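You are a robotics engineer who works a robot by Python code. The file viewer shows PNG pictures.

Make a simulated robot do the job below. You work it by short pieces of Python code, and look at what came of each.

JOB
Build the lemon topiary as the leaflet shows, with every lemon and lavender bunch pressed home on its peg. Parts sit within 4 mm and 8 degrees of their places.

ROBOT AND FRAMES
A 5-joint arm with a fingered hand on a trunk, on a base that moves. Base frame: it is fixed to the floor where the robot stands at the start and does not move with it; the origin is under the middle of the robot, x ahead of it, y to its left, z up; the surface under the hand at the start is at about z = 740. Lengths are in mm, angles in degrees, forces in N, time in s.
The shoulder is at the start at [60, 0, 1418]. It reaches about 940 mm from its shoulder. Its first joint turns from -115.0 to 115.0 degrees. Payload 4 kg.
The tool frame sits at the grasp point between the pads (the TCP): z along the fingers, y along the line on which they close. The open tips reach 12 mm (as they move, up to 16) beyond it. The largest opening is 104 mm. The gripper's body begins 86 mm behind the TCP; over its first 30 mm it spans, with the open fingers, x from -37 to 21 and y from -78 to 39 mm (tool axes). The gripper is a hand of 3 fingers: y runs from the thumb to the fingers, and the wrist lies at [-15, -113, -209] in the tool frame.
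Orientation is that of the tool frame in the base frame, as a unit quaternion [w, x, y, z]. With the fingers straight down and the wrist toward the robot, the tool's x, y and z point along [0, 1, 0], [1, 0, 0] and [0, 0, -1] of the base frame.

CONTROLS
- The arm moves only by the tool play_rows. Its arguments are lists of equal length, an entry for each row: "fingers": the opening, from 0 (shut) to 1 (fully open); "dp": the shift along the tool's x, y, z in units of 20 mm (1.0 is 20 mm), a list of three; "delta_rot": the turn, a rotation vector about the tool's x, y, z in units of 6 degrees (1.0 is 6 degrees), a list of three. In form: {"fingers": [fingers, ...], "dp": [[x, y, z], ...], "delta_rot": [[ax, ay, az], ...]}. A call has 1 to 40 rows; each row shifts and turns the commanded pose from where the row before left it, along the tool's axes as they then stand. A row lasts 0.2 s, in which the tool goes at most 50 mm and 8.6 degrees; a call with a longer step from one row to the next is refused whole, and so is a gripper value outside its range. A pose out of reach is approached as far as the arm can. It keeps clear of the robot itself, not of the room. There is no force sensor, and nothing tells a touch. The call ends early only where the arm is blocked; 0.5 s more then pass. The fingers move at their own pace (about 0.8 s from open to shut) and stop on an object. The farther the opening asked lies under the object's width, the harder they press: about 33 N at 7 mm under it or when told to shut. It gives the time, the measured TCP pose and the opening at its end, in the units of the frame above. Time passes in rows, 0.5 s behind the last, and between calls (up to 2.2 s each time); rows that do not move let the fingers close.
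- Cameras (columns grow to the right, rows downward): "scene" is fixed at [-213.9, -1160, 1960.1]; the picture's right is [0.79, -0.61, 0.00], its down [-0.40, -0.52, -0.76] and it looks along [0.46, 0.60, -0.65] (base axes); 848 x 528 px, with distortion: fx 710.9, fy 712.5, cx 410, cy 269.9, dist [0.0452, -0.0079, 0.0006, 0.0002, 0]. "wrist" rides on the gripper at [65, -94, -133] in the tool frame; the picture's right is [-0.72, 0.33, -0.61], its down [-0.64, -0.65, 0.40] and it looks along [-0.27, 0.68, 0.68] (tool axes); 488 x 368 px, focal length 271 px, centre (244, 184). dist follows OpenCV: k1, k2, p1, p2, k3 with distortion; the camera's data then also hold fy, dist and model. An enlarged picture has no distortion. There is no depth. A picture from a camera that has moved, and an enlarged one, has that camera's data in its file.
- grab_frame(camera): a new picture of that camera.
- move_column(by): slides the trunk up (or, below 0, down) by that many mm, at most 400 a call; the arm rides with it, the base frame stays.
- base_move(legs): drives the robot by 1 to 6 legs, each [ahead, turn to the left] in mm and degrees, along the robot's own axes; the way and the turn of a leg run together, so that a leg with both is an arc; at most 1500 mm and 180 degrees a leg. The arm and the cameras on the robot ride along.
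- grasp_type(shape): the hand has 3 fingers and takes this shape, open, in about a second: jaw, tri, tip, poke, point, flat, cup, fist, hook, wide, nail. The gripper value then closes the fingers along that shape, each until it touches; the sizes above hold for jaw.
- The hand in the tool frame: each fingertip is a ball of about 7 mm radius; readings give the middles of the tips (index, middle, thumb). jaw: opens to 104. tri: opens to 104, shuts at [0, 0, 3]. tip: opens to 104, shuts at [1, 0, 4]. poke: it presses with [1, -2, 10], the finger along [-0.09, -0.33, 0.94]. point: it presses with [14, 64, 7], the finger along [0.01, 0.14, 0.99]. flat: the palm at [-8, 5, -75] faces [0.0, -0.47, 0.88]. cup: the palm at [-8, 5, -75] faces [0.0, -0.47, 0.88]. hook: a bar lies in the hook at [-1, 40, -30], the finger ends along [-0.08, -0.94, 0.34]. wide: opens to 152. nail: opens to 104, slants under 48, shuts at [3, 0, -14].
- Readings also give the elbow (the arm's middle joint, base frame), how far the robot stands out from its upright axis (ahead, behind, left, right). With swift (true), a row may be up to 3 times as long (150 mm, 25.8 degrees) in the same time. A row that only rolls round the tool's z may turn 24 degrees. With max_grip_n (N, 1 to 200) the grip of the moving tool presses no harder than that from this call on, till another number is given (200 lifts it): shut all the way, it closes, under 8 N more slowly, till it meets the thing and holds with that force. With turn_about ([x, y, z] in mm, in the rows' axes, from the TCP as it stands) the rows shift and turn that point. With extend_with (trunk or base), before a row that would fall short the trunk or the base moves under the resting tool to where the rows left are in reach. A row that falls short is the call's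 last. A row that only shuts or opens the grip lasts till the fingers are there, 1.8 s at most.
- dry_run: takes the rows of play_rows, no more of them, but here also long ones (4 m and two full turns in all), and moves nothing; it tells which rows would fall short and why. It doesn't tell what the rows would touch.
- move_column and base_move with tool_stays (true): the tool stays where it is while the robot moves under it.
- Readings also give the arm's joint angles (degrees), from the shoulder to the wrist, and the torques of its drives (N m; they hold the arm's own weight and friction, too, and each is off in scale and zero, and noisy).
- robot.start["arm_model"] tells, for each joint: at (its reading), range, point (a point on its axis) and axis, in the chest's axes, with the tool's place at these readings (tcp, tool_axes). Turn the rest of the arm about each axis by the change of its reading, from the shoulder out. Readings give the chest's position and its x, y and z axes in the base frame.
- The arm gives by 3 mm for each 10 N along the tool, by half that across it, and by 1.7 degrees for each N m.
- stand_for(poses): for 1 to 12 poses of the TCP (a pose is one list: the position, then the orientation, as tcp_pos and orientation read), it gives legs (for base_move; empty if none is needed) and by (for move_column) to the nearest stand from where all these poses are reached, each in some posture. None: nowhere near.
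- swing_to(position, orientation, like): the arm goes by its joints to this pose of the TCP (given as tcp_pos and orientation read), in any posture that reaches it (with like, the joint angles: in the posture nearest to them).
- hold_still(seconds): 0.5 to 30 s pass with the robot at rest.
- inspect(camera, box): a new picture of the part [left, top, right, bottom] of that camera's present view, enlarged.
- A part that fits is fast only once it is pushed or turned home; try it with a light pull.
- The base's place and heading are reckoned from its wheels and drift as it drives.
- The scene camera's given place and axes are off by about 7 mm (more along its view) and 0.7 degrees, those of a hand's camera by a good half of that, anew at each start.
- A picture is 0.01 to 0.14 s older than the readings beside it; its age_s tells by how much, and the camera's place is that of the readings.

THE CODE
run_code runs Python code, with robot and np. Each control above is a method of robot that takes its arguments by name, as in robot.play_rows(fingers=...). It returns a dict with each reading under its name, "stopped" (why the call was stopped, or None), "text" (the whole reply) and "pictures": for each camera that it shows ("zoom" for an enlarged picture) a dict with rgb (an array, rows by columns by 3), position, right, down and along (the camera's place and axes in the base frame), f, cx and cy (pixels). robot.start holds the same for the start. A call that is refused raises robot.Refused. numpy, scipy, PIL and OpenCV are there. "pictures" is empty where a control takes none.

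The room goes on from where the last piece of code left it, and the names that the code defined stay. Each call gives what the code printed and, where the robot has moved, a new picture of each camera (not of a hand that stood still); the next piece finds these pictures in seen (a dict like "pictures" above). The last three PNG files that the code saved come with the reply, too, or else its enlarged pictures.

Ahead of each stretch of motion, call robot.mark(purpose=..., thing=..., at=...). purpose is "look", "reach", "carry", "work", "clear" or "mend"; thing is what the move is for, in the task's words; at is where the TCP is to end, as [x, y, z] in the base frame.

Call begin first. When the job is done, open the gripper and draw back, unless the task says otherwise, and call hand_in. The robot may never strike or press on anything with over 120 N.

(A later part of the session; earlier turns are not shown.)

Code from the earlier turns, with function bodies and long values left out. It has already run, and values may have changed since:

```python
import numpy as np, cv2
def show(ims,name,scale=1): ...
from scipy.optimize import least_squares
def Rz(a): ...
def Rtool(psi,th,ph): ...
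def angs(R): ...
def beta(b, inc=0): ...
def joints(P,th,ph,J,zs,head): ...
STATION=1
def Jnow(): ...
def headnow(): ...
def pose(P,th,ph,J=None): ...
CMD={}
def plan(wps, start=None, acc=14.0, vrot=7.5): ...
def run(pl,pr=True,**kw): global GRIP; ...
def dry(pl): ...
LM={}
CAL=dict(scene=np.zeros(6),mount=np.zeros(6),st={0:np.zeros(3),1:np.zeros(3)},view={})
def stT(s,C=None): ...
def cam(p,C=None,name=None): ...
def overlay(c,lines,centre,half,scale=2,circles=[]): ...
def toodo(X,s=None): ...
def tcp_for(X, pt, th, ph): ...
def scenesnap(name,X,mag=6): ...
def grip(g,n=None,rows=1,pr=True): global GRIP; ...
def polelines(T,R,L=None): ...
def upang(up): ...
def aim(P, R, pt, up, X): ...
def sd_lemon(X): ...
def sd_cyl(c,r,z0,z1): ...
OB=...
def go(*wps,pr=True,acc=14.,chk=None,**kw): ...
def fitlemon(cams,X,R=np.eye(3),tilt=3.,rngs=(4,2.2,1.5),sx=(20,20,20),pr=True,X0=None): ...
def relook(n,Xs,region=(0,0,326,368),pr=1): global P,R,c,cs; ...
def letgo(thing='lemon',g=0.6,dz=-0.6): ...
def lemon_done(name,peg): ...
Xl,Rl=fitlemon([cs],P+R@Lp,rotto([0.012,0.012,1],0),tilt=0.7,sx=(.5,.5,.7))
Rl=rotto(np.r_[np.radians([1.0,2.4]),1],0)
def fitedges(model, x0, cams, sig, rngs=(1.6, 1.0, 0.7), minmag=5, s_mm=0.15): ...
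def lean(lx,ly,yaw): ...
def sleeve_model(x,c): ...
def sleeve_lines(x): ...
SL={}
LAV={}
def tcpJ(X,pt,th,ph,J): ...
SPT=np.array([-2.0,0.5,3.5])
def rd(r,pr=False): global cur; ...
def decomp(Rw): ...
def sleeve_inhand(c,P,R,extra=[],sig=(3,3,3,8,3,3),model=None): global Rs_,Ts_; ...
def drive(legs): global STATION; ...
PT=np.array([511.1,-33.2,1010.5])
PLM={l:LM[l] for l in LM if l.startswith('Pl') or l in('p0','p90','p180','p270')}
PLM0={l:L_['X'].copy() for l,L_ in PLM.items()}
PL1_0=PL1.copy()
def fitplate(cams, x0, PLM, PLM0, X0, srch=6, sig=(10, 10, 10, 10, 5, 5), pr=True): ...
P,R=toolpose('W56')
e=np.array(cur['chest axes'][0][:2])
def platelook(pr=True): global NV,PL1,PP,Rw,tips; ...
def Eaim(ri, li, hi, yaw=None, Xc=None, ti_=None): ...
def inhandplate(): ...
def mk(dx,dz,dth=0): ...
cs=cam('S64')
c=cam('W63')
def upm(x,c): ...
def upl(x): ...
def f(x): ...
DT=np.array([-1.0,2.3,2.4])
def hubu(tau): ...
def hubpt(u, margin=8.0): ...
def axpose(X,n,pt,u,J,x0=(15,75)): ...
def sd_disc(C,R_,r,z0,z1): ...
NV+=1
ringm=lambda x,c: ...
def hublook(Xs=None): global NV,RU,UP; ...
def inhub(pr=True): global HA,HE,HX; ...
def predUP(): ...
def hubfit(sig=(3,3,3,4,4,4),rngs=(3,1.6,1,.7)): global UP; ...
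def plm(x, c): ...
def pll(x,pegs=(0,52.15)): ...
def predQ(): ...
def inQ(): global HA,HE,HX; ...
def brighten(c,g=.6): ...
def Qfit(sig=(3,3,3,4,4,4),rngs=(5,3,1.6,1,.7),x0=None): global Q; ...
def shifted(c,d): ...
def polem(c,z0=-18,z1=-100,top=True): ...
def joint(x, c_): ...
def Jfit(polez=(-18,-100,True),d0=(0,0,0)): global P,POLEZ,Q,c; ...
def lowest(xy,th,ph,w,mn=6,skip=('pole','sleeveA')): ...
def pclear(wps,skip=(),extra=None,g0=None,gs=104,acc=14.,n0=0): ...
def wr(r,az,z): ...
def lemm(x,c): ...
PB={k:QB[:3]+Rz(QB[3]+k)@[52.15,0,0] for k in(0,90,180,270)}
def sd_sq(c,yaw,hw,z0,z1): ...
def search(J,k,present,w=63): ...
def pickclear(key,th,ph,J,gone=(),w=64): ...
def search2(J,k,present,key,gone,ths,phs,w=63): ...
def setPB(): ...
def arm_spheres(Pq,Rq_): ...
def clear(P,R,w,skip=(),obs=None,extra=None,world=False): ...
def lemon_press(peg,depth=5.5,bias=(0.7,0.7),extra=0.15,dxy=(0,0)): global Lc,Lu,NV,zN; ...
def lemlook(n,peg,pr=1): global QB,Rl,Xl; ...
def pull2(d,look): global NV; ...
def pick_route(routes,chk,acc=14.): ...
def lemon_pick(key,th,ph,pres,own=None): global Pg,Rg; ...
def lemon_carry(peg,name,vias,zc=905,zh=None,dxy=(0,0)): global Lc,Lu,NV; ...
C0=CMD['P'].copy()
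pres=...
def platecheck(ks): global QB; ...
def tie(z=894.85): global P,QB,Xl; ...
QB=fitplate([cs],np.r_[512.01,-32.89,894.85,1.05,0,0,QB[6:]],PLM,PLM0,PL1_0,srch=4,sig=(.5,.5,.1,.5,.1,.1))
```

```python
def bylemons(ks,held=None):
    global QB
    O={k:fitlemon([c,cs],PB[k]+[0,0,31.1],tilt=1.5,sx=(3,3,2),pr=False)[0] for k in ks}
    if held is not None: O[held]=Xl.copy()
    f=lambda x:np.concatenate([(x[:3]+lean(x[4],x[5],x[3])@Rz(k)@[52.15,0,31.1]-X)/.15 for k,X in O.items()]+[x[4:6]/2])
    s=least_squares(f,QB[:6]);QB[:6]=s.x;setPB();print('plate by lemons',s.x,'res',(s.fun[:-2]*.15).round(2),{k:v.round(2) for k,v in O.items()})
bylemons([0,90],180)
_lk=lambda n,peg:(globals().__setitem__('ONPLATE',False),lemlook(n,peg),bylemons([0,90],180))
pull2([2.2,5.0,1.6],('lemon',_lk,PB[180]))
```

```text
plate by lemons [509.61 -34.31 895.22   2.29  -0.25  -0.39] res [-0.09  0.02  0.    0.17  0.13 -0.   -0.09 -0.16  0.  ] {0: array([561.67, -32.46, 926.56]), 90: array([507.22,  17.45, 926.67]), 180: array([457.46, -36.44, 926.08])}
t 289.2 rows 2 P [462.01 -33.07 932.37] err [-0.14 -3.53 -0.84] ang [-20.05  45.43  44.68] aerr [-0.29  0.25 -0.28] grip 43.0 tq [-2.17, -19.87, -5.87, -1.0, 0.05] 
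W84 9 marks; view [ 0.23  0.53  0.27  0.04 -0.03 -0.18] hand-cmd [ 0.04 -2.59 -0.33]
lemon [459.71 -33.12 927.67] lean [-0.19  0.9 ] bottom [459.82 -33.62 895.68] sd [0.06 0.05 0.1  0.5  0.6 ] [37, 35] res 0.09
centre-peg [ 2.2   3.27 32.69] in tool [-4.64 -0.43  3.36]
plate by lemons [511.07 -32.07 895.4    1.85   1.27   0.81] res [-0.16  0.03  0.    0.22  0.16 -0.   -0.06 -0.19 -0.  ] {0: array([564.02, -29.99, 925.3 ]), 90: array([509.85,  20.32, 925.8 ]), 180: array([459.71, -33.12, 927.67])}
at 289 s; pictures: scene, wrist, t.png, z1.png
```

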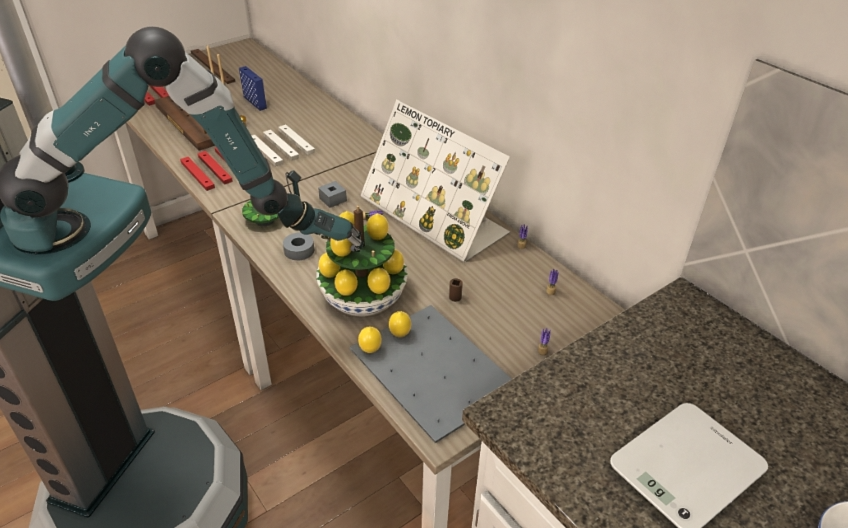

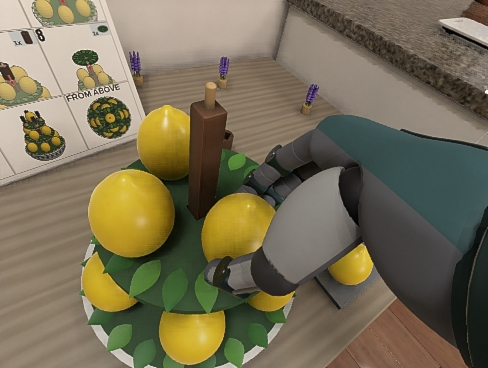

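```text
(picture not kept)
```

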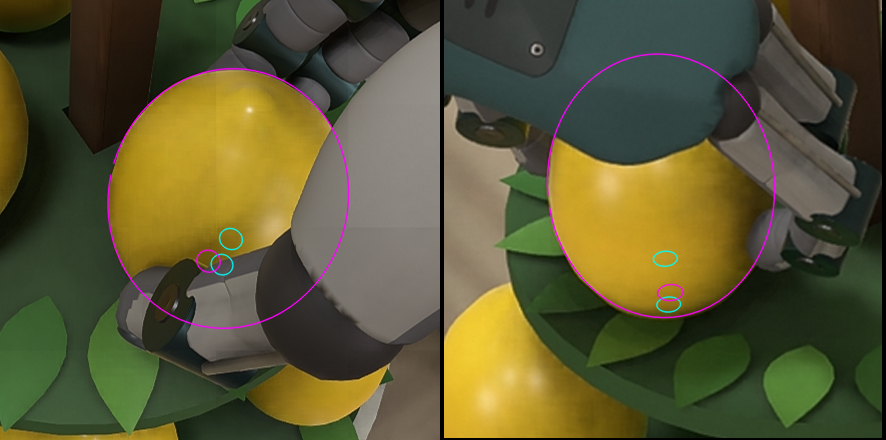

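```python
robot.mark(purpose='clear',thing='lemon',at=CMD['P'].tolist())
Pn=CMD['P']+[-.3,-3.2,-2.4];run([pose(Pn,CMD['th'],CMD['ph'])+(0,CMD['th'],CMD['ph']),pose(Pn,CMD['th'],CMD['ph'])+(.6,CMD['th'],CMD['ph']),pose(Pn,CMD['th'],CMD['ph'])+(.6,CMD['th'],CMD['ph'])])
QB[:6]=[511.2,-33,894.85,1.9,0,0];setPB();lemon_done('B180',PB[180].copy());LM['onB180']['gone']=True
C0=CMD['P'].copy()
pres=[[dict(P=C0+[-8,-6,58],b=15,v=22,g=.6),dict(P=[440,-120,985],b=50,g=.62),dict(P=[490,-215,950],th=65,ph=-5,b=50)],
      [dict(P=C0+[-3,-3,65],b=15,v=22,g=.6),dict(P=[430,-130,1000],b=50,g=.62),dict(P=[485,-225,970],th=65,ph=-5,b=50)]]
lemon_pick((1,0),65,-12,pres,own='onB180')
platecheck([90,0,180])
```

```text
t 290.6 rows 3 P [461.82 -33.74 931.33] err [-0.03 -1.    0.52] ang [-20.15  45.35  44.58] aerr [-0.1   0.16 -0.37] grip 61.2 tq [-1.19, -17.7, -5.58, -0.82, 0.07] 
route 0 [(7.8, 'onB180', 'ttip', 0), (11.1, 'tray', 'itip', 70), (14.5, 'bigplate', 'cam', 70)] 71
t 294.9 rows 19 P [ 501.23 -207.66  781.07] err [ 0.29 -1.7   0.5 ] ang [-30.55  65.13 -12.07] aerr [-0.2   0.13 -0.07] grip 63.2 tq [-0.48, -24.43, -7.77, -0.5, 0.03] 
t 296.4 grip 43.6 [[6.0, 28.8, 3.8], [-12.4, 28.2, 3.7], [0.0, -31.3, 3.3]] None
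plate [511.2  -33.   894.85   1.9    0.     0.  ] sd [1.5 1.5 0.1 3.  2.  2. ] [0] res 0.00
90 [ 0.   0.  31.1] [0. 0.]
0 [-0.64  0.35 31.08] [0.46 0.86]
180 [-0.45 -0.52 31.09] [ 0.66 -0.2 ]
at 296 s; pictures: scene, wrist, 2129_zoom.png
```

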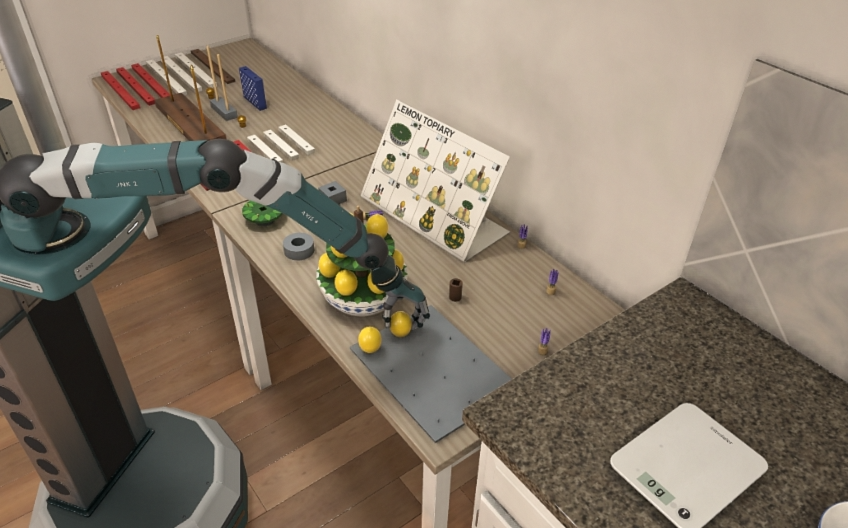

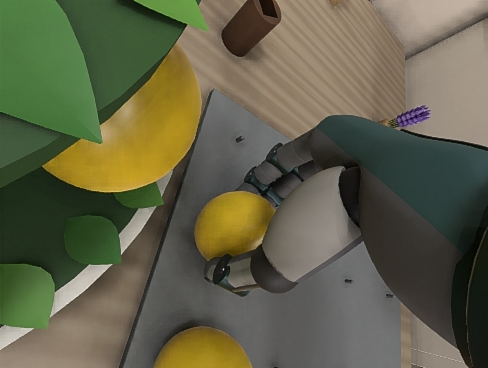

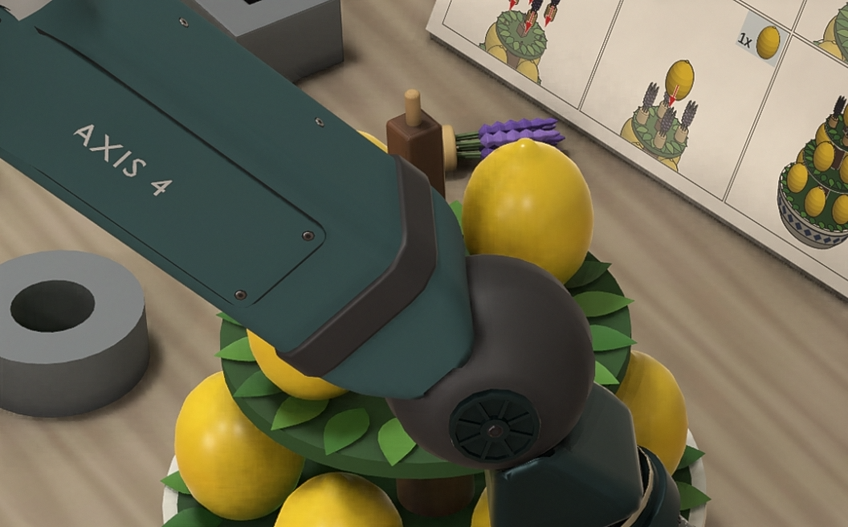

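```python
ONPLATE=False;QB[:2]=[510.7,-33.1];QB[3]=2.3;setPB()
lemon_carry(PB[270],'B270',[[],[dict(P=[505,-150,1010],b=40)]],zc=990,zh=1000,dxy=(0.5,0.5))
bylemons([0,90,180]);print(Xl-PB[270]);QL=fitplate([cs],QB,PLM,PLM0,PL1_0,srch=4,sig=(1.5,1.5,.1,3,.2,.2))
```

```text
route 0 [(15.5, 'pole', 'held', 41), (16.6, 'bigplate', 'held', 44), (20.0, 'onB0', 'idist', 44)] 45
t 299.6 rows 14 P [515.25 -83.03 947.95] err [ 0.16 -0.08  0.53] ang [-20.34  65.26 -12.15] aerr [-0.21  0.26 -0.15] grip 43.2 tq [-1.16, -22.44, -7.58, -0.6, 0.08] 
W85 2 marks; view [ 0.2  -0.27  0.26 -0.02 -0.04 -0.02] hand-cmd [ 0.34 -0.4   0.88]
lemon [514.94 -84.3  944.62] lean [1.04 1.67] bottom [514.36 -85.23 912.64] sd [0.06 0.07 0.08 0.42 0.53] [34, 45] res 0.10
centre-peg [ 2.15  0.91 49.77] in tool [-0.27  0.74  3.64]
plate by lemons [510.46 -33.37 895.14   2.42   0.14  -0.02] res [ 0.1  -0.06  0.   -0.01  0.11 -0.   -0.09 -0.06 -0.  ] {0: array([562.54, -31.12, 926.11]), 90: array([508.35,  18.61, 926.26]), 180: array([458.53, -35.52, 926.37])}
[ 2.28  1.17 49.5 ]
plate [510.65 -33.8  895.14   2.28   0.03  -0.02] sd [0.48 0.34 0.1  0.4  0.22 0.2 ] [6] res 0.37
at 300 s; pictures: scene, wrist, t.png, z1.png
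```

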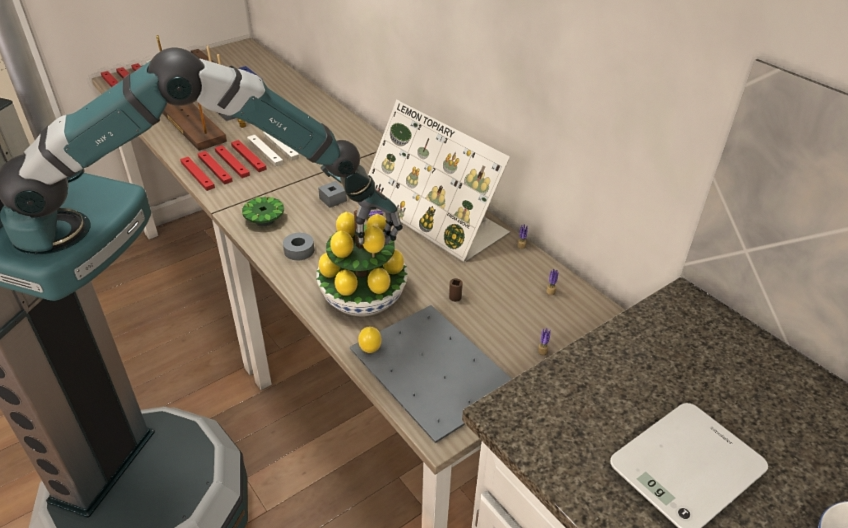

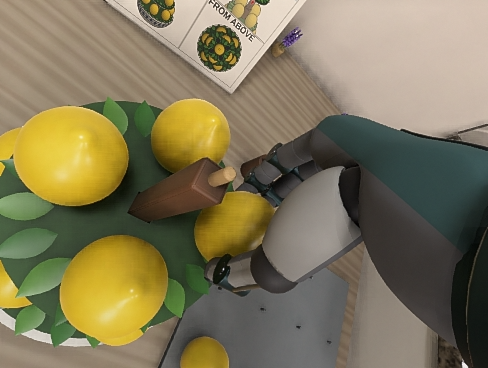

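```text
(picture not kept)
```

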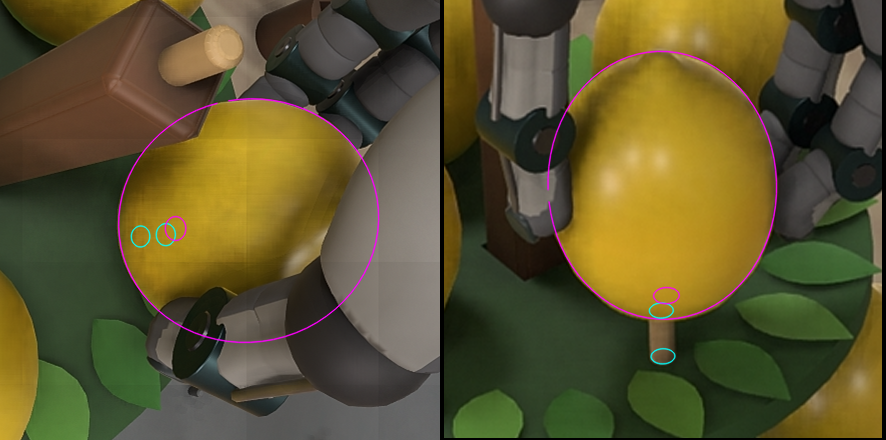

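```python
peg=PB[270];tq0=np.array(cur['joint torques'])
Lc=R.T@(Xl-P);lean_=np.degrees(Rl[:2,2])-(.5,.7);u=np.r_[np.radians(lean_)*0.7,1];Lu=R.T@u/np.linalg.norm(u)
w_=aim(P,R,Lc,Lu,peg+[0,-.4,31.0]);zN=w_['P'][2];h=CMD['P'][2]-zN;end=(P[2]-CMD['P'][2])-.3;sh=np.array([-4.0,0.1,0]);depth=8
robot.mark(purpose='work',thing='lemon',at=(w_['P']+sh).tolist())
pl=plan([dict(w_,P=w_['P']+[0,0,h-.5],v=3,b=.3),dict(P=w_['P']+[0,0,7],v=4,b=1),dict(P=w_['P']+sh+[0,0,6],v=3,b=1),dict(P=w_['P']+sh+[0,0,end-depth],v=6)],acc=8)
pl+=[pl[-1]]+[pose(w_['P']+sh+[0,0,z],w_['th'],w_['ph'])+(0,w_['th'],w_['ph']) for z in(end-depth/2,end-.9,end)]
assert dry(pl).startswith('every');run(pl);print('dtq',(np.array(cur['joint torques'])-tq0)[[0,1,3,5]])
QB[3]=-1.5;setPB();NV+=1;lemlook(NV,peg);bylemons([0,90,180]);print(lean(QB[4],QB[5],0).T@(Xl-PB[270]))
```

```text
t 302.9 rows 15 P [508.01 -85.82 931.01] err [-0.81 -1.34  1.51] ang [-20.73  64.96 -10.4 ] aerr [-0.16  0.08 -0.23] grip 43.2 tq [-0.44, -22.62, -8.05, -0.55, -0.01] 
dtq [ 0.72 -0.18 -0.47  0.05]
W86 1 marks; view [ 0.07 -0.17  0.1  -0.01 -0.01 -0.01] hand-cmd [ 0.07 -1.24  0.83]
lemon [508.07 -86.55 926.75] lean [0.4  1.32] bottom [507.85 -87.29 894.76] sd [0.05 0.06 0.06 0.46 0.42] [39, 48] res 0.09
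centre-peg [-1.02 -1.05 31.62] in tool [-0.28  0.39  3.62]
plate by lemons [509.61 -34.81 895.43  -1.42  -0.31   0.2 ] res [ 0.08 -0.06 -0.   -0.01  0.11  0.   -0.06 -0.04  0.  ] {0: array([561.5 , -35.93, 926.82]), 90: array([510.75,  17.33, 926.35]), 180: array([457.37, -33.37, 926.24])}
[-0.08  0.28 31.15]
at 303 s; pictures: scene, wrist, t.png, z1.png
```

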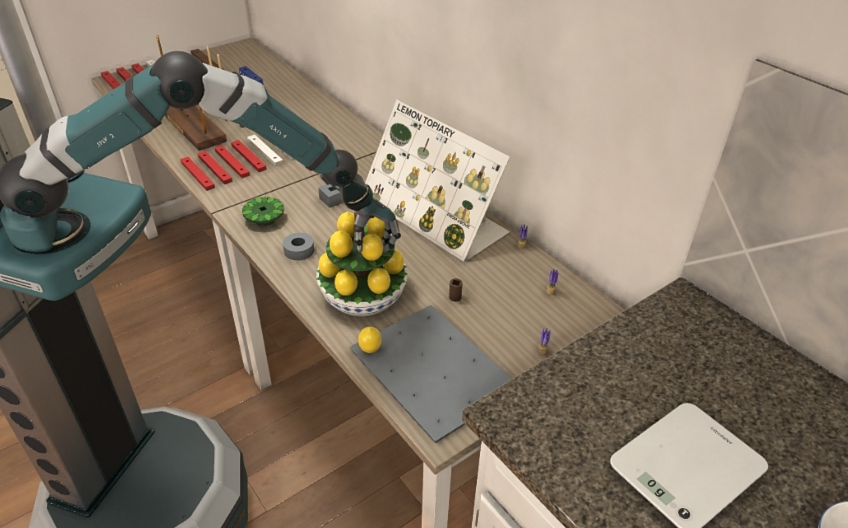

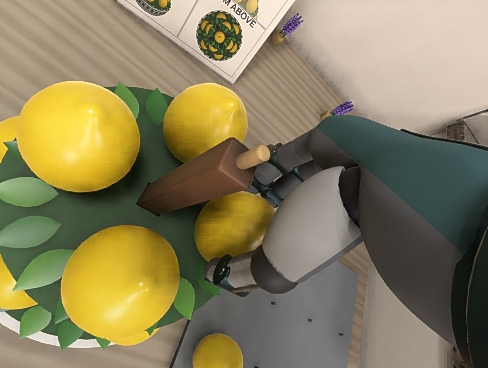

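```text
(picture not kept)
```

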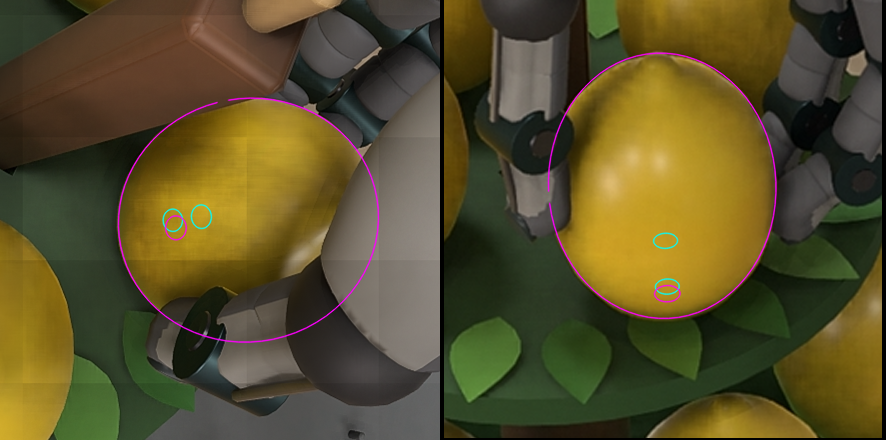

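```python
_lk=lambda n,peg:(lemlook(n,peg),bylemons([0,90,180]),print(lean(QB[4],QB[5],0).T@(Xl-PB[270])))
pull2([1.4,2.0,1.8],('lemon',_lk,PB[270]))
```

```text
t 303.7 rows 2 P [508.7  -83.9  930.91] err [-1.52 -1.42 -0.4 ] ang [-20.67  65.03 -10.38] aerr [-0.3   0.16 -0.21] grip 42.0 tq [-0.67, -24.1, -8.7, -0.68, 0.06] 
W87 1 marks; view [ 0.51 -0.49  0.66 -0.04 -0.09 -0.04] hand-cmd [ 0.07 -1.44  0.29]
lemon [509.99 -84.44 927.44] lean [2.2  2.99] bottom [508.77 -86.11 895.51] sd [0.05 0.06 0.06 0.41 0.52] [40, 47] res 0.09
centre-peg [ 1.67  2.5  31.83] in tool [0.03 0.77 4.1 ]
plate by lemons [511.25 -33.1  895.26  -1.47   0.22   1.01] res [ 0.16 -0.07 -0.   -0.03  0.1   0.   -0.14 -0.03 -0.  ] {0: array([563.34, -33.83, 926.18]), 90: array([512.74,  19.47, 925.43]), 180: array([459.38, -31.18, 926.53])}
[-0.04  0.24 31.27]
at 304 s; pictures: scene, wrist, t.png, z1.png
```

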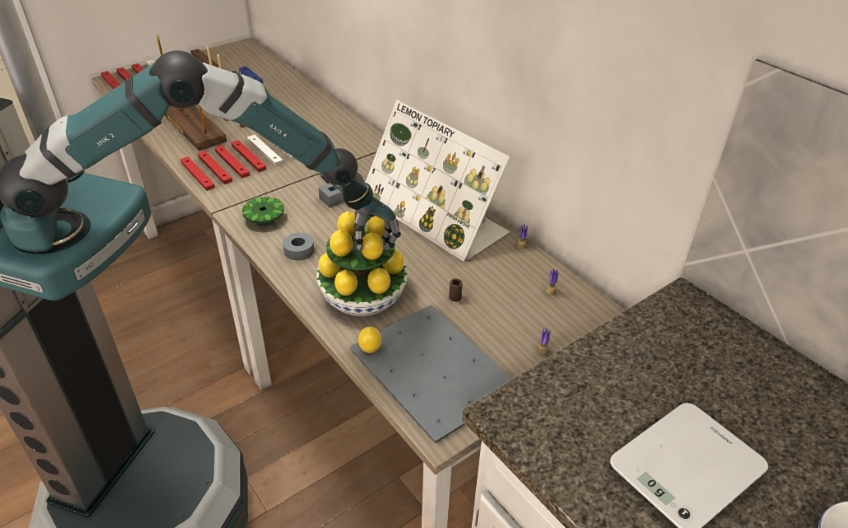

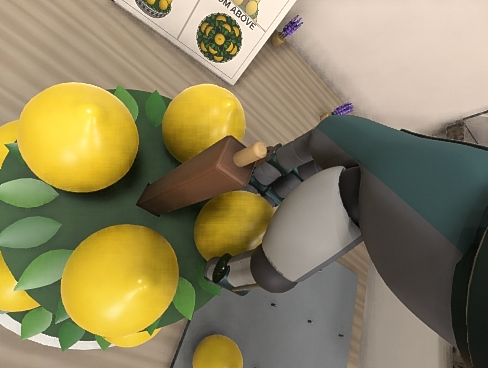

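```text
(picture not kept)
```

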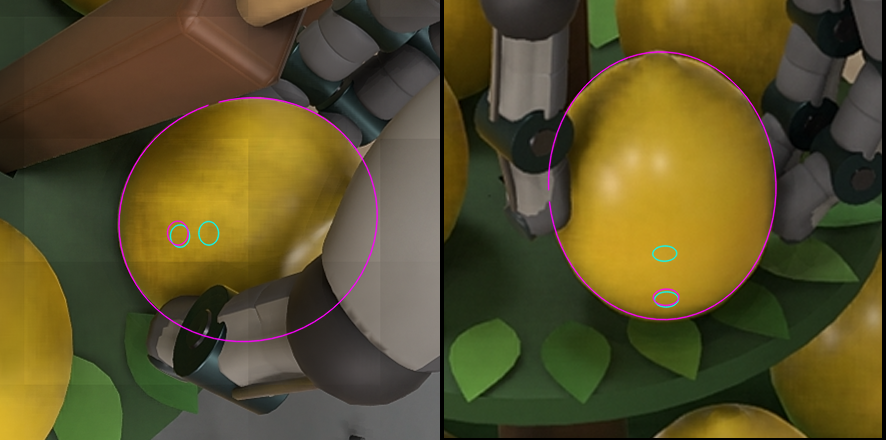

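```python
QB[:6]=[511.2,-33.2,894.85,-1.45,0,0];setPB()
for k in PB: OB['onB%d'%k]=sd_lemon(PB[k]+[0,0,31.2]);OB.pop('pegB%d'%k,None)
OB['pole']=sd_sq([511.2,-33.2],-2,8.7,810,996.5);OB['polepeg']=sd_cyl([511.2,-33.2],4,996,1011)
print(SL['sl1'],SPT,LAV)
J0=Jnow();Jd=lambda d:J0+e*(d+222)
for b in(-25,-15,-8,0,8,15,25):
    th,ph=beta(b);Jq=Jd(262);up=Rtool(0,th,ph).T@[0,0,1];pt=np.array([-1.3,-.3,3.5])+up*10
    for dz in np.arange(45,-1,-1.):
        Pq,Rq_=tcpJ([511.2,-33.2,944.85+dz],pt,th,ph,Jq);cl=clear(Pq,Rq_,44,world=True)
        if cl[0][0]<4: break
    ps=angs(Rq_)[0]
    dp=[d for d in range(-200,200,5) if angs(tcpJ(SL['sl1'][:3],pt,th,ph,Jd(d))[1])[0]>=ps-52.4][0]
    Pk,Rk=tcpJ(SL['sl1'][:3],pt,th,ph,Jd(dp))
    print(b,round(th),round(ph),'drop',dz+1,cl[0],'psi',round(ps,1),'pick d',dp,joints(Pk,th,ph,Jd(dp),1215,headnow()).round(),joints(Pq+[0,0,120-dz],th,ph,Jq,1215,headnow()).round())
```

```text
[ 690.84 -183.47  788.35   35.61    0.     -0.     15.93   50.06    9.03] [-2.   0.5  3.5] {'lv1': array([ 975.97, -128.34,  739.  ]), 'lv2': array([ 904.72, -309.06,  739.  ]), 'lv3': array([ 740.  , -444.88,  739.  ]), 'lv4': array([598.66, 135.07, 739.  ])}
-25 46 -38 drop 31.0 (3.7, 'onB90', 'itip') psi 37.7 pick d -80 [-42.  81.  61.  -6. -38. 636.] [-94.   6. 146. -16. -38. 276.]
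-15 50 -24 drop 27.0 (3.9, 'onB90', 'itip') psi 36.3 pick d -90 [-41.  83.  53.   4. -24. 654.] [-93.   6. 143.  -9. -24. 293.]
-8 52 -13 drop 21.0 (3.8, 'onB90', 'itip') psi 35.3 pick d -100 [-39.  86.  47.  10. -13. 666.] [-92.   6. 142.  -6. -13. 300.]
0 53 0 drop 26.0 (3.3, 'onB0', 'mtip') psi 34.0 pick d -115 [-38.  89.  40.  14.   0. 678.] [-90.   7. 141.  -5.   0. 301.]
8 52 13 drop 30.0 (3.3, 'onB0', 'mtip') psi 32.9 pick d -125 [-37.  90.  38.  14.  13. 681.] [-89.   6. 143.  -7.  13. 294.]
15 50 24 drop 32.0 (3.8, 'onB0', 'mtip') psi 32.1 pick d -135 [-36.  91.  38.  12.  24. 681.] [-89.   6. 145. -11.  24. 283.]
25 46 38 drop 32.0 (3.9, 'onB0', 'mtip') psi 31.2 pick d -140 [-35.  89.  44.   3.  38. 671.] [-88.   7. 149. -19.  38. 261.]
at 304 s; pictures: none, as the robot has not moved
```

```python
letgo('lemon',.6,-2.3)
C0=CMD['P'].copy();th,ph=beta(-8)
w=[dict(P=C0+[0,-2,55],b=12,v=22),dict(P=C0+[8,-22,72],th=58,ph=ph,g=.5)]
print(pclear(w,g0=.6));robot.mark(purpose='clear',thing='lemon',at=w[-1]['P'].round().tolist());go(*w)
robot.mark(purpose='reach',thing='sleeve',at=[691,-183,779])
drive([[122,0]])
NV+=1;relook(NV,SL['sl1'][:3],region=(0,0,488,368));print(CAL['st'][STATION])
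S1,sd,n,med=fitedges(sleeve_model,SL['sl1'],[cs,c],np.array([3,3,1,3,.1,.1,.1,.1,.1]));print(S1,sd,n,med)
show([overlay(cs,sleeve_lines(S1),S1[:3]-[0,0,20],100,3),overlay(c,sleeve_lines(S1),S1[:3]-[0,0,20],150,2)],'a.png')
```

```text
[(3.5, 'onB270', 'ttip', 0, 23), (13.1, 'onB180', 'ttip', 0, 23), (15.2, 'bigplate', 'itip', 0, 23), (18.1, 'onB0', 'imid', 0, 23), (21.2, 'pole', 'thenar', 0, 23)]
t 306.3 rows 6 P [ 516.2  -105.21 1001.29] err [-2.02 -0.73  0.29] ang [-21.95  58.21 -13.36] aerr [-0.2   0.21 -0.22] grip 51.5 tq [-0.88, -20.44, -7.73, -0.66, 0.05] 
t 307.6 chest [-52.6, 78.7, 1216.8] -56.45 cmd [ 587.7  -207.05 1001.55] [-21.82  58.17 -13.29] 52.4
W88 3 marks; view [ 0.    0.01  0.63 -0.   -0.05 -0.  ] hand-cmd [-1.14 -0.18  1.04]
[ 0.86  4.48 -0.43]
[ 690.99 -183.1   787.84   35.34   -0.03    0.01   15.95   50.05    9.06] [0.06 0.04 0.08 0.8  0.1  0.07 0.03 0.08 0.05] [67, 63] 0.11913286352901552
at 308 s; pictures: scene, wrist, t.png, a.png
```

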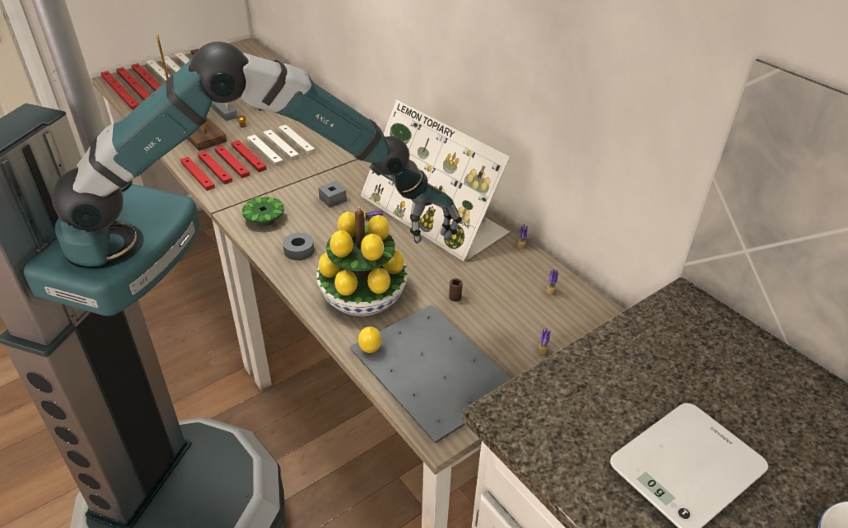

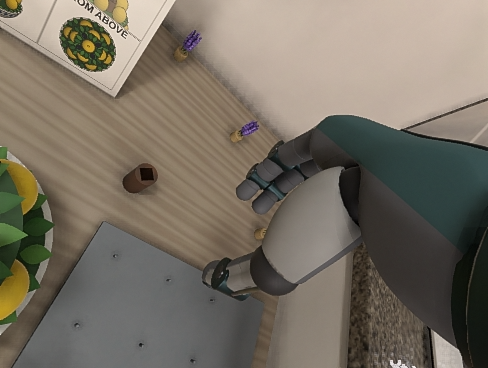

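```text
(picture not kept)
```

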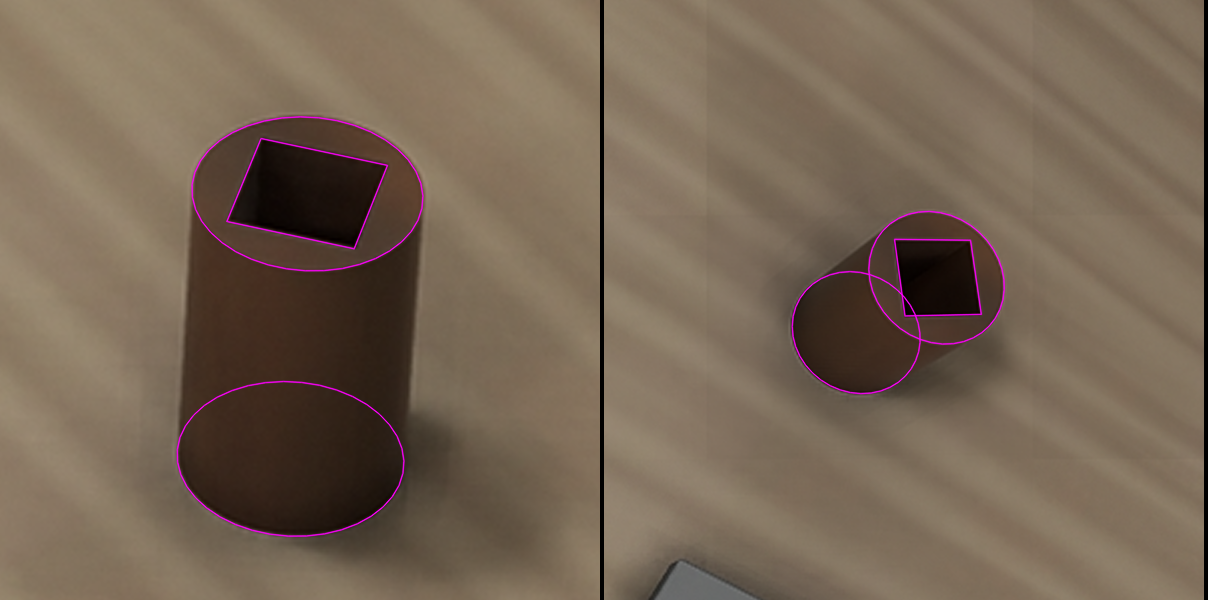

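```python
th,ph=beta(-8);upS=Rtool(0,th,ph).T@[0,0,1];SP2=np.array([-1.3,-.3,3.5])+upS*10+DT
Pg,Rg=tcp_for(S1[:3]+[0,0,.4],SP2,th,ph)
w=[dict(P=Pg+[-5,0,75],th=th,ph=ph,b=45,g=.48),dict(P=Pg,v=18)]
cl=pclear(w);print(cl);assert cl[0][0]>3
robot.mark(purpose='reach',thing='sleeve',at=Pg.round().tolist());go(*w)
NV+=1;relook(NV,S1[:3],region=(0,0,488,368))
S2,sd,n,med=fitedges(sleeve_model,S1,[cs,c],np.array([3,3,2,1,.1,.1,.05,.05,.05]));print(S2,sd,n,med,R.T@(S2[:3]-P)-SP2)
show([overlay(cs,sleeve_lines(S2),S1[:3]-[0,0,20],100,3),overlay(c,sleeve_lines(S2),S1[:3]-[0,0,10],200,1.5)],'a.png')
```

```text
[(3.7, 'bigplate', 'cam', 62, 63), (8.6, 'sl1', 'ttip', 62, 63), (14.6, 'onB0', 'cam', 57, 63), (22.3, 'on328', 'cam', 62, 63), (28.7, 'table', 'itip', 62, 63)]
t 310.4 rows 11 P [ 689.1  -179.73  784.44] err [-1.35 -0.98  0.68] ang [-16.79  52.24 -13.09] aerr [ 0.03 -0.02  0.06] grip 49.9 tq [-1.34, -24.84, -7.73, -0.78, 0.11] 
W89 0 marks; view None hand-cmd [-0.85 -0.51  0.55]
[ 690.7  -183.51  788.37   35.54    0.03    0.04   15.93   50.05    9.06] [0.04 0.03 0.04 0.36 0.09 0.07 0.02 0.05 0.03] [60, 61] 0.0408466518972569 [0.23 0.56 0.4 ]
at 310 s; pictures: scene, wrist, t.png, a.png
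```

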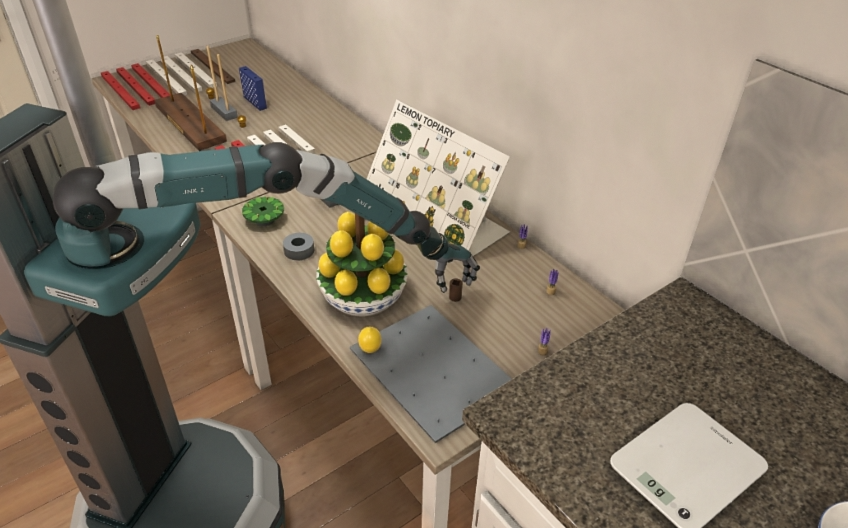

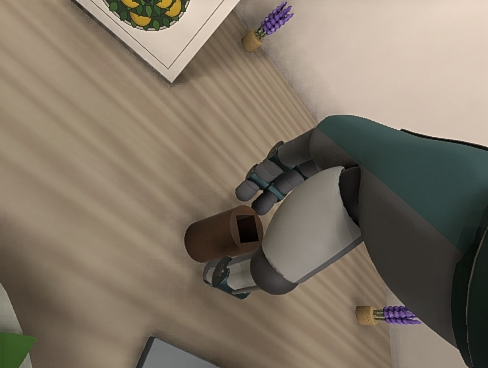

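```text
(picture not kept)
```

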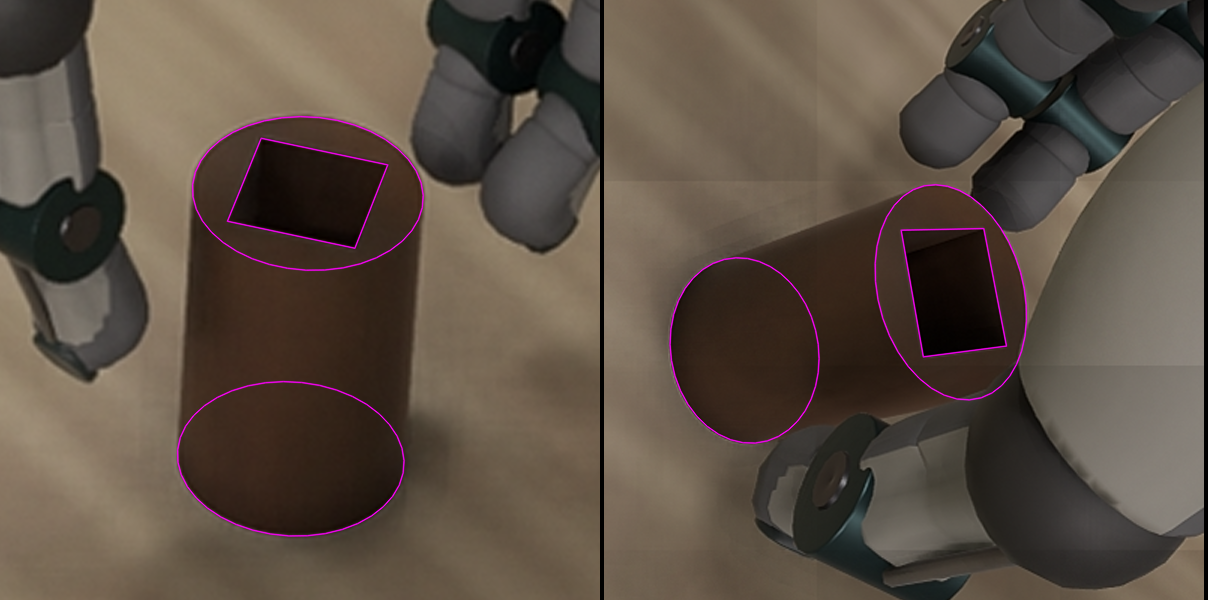

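```python
Rs_=R.T@lean(S2[4],S2[5],S2[3]);Ts_=R.T@(S2[:3]-P)
robot.mark(purpose='carry',thing='sleeve',at=[511,-33,1056])
grip(0,9,rows=2);OB.pop('sl1')
def heldsleeve(): return np.array([np.r_[Ts_-Rs_[:,2]*z,16] for z in(12,25,38)])
w=[dict(d=[6,-4,70],b=40,v=24),dict(P=[650,-215,1000])]
cl=pclear(w,extra=heldsleeve(),skip=('table',));print(cl);assert cl[0][0]>3
go(*w)
NV+=1;relook(NV,CMD['P'],region=(0,0,488,368));x=sleeve_inhand(c,P,R,extra=[cs])
show([overlay(cs,sleeve_lines(x),x[:3]-[0,0,20],100,3),overlay(c,sleeve_lines(x),x[:3]-[0,0,10],200,1.5)],'a.png')
th2,ph2=upang(Rs_[:,2]);print(th2,ph2)
J0=Jnow();Jd=lambda d:J0+e*(d+100)
for d in(230,245,262,275):
    Pq,Rq_=tcpJ(toodo([511.2,-33.2,1060]),Ts_,th2,ph2,Jd(d));print(d,decomp(stT(STATION)[0]@Rq_@Rs_))
```

```text
t 312.5 grip 26.8 [[6.0, 19.8, 4.2], [-10.8, 20.4, 3.1], [0.3, -21.1, 3.4]] None
[(6.6, 'bigplate', 'cam', 0, 57), (16.4, 'onB0', 'cam', 1, 57), (26.0, 'on328', 'cam', 0, 57), (36.7, 'onB270', 'arm', 0, 57), (37.0, 'tray', 'arm', 0, 57)]
t 314.8 rows 9 P [ 649.19 -216.09 1000.52] err [-0.81 -1.09  0.52] ang [-20.64  52.27 -13.26] aerr [-0.07  0.   -0.12] grip 26.9 tq [-0.33, -23.05, -8.05, -0.77, 0.03] 
W90 2 marks; view [-0.04 -0.06 -0.02 -0.02 -0.    0.01] hand-cmd [-0.63 -0.19  0.78]
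sleeve [ 649.99 -219.84 1004.94   33.03    0.66    0.41] sd [0.05 0.04 0.05 0.56 0.19 0.17] [45, 66] res 0.068 in tool [-3.96  2.66 -3.65] [-0.13  0.01 -0.99]
51.8308899023971 -12.247626153403417
230 (np.float64(83.76151037510857), np.float64(1.1180681410239479e-14), np.float64(9.130096322775353e-15))
245 (np.float64(85.86821226552006), np.float64(1.0673919182095864e-14), np.float64(9.352464056514174e-15))
262 (np.float64(88.25570693926214), np.float64(1.843993678295156e-14), np.float64(1.2318195000234019e-14))
275 (np.float64(90.07644369074059), np.float64(1.1141682378583922e-14), np.float64(1.3885723027684404e-14))
at 315 s; pictures: scene, wrist, t.png, a.png
```

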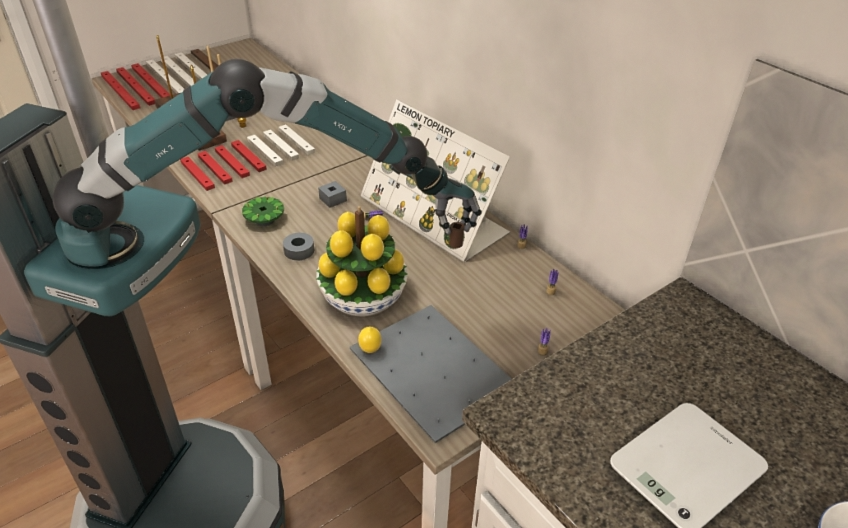

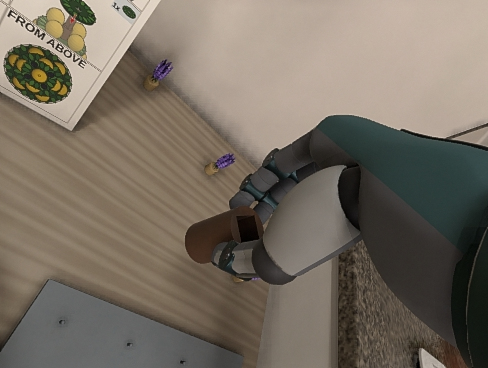

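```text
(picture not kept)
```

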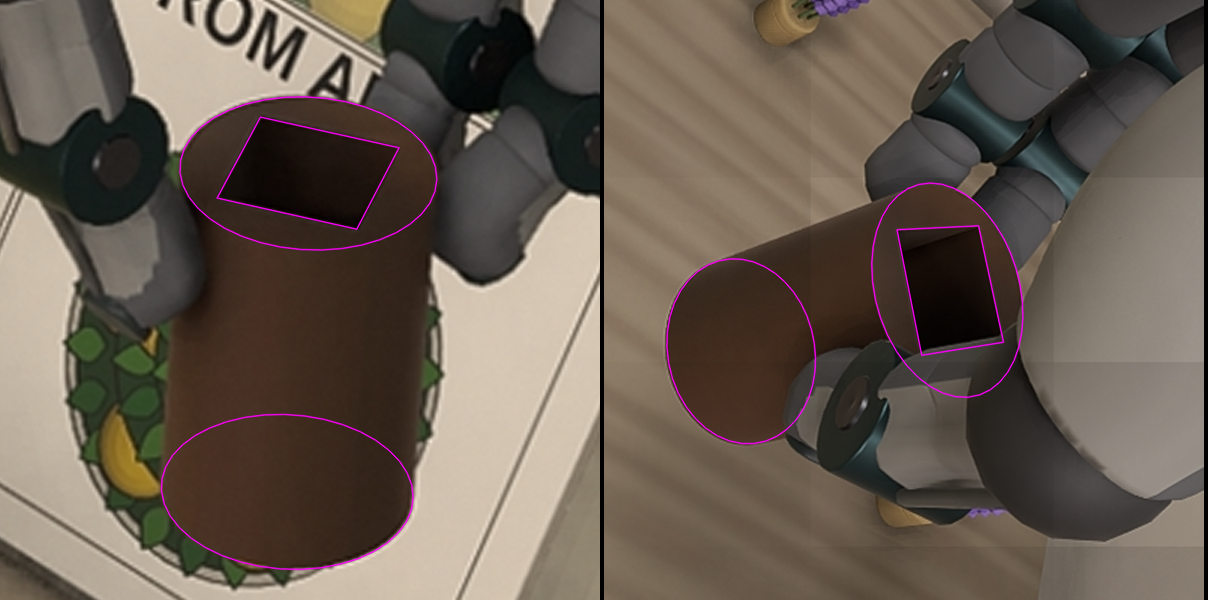

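```python
scenesnap('S90p',np.array([457,387,770.]));scenesnap('S90t',np.array([511,-33,960.]))
for k,X in (('1',LAV['lv1']),('2',LAV['lv2']),('3',LAV['lv3']),('4',np.array([680,200,740.]))): scenesnap('S90l'+k,X+[0,0,25])
cp=cam('S90p');Q2=np.array([457,387,777.6,0,0,0]);PLD=(57.5,28.1)
ct=cam('S90t')
show([overlay(cp,pll(Q2,(45,45)),Q2[:3],160,2.5),overlay(cam('W62'),pll(Q2,(45,45)),Q2[:3],220,1.8)],'a.png')
show([overlay(ct,polelines(PT,Rz(-2)),PT-[0,0,40],200,2)],'b.png')
show([overlay(cam('S90l'+k),[],X+[0,0,25],90,2.3) for k,X in (('1',LAV['lv1']),('2',LAV['lv2']),('3',LAV['lv3']),('4',np.array([680,200,730.])))],'c.png')
```

```text
at 315 s; pictures: a.png, b.png, c.png
```

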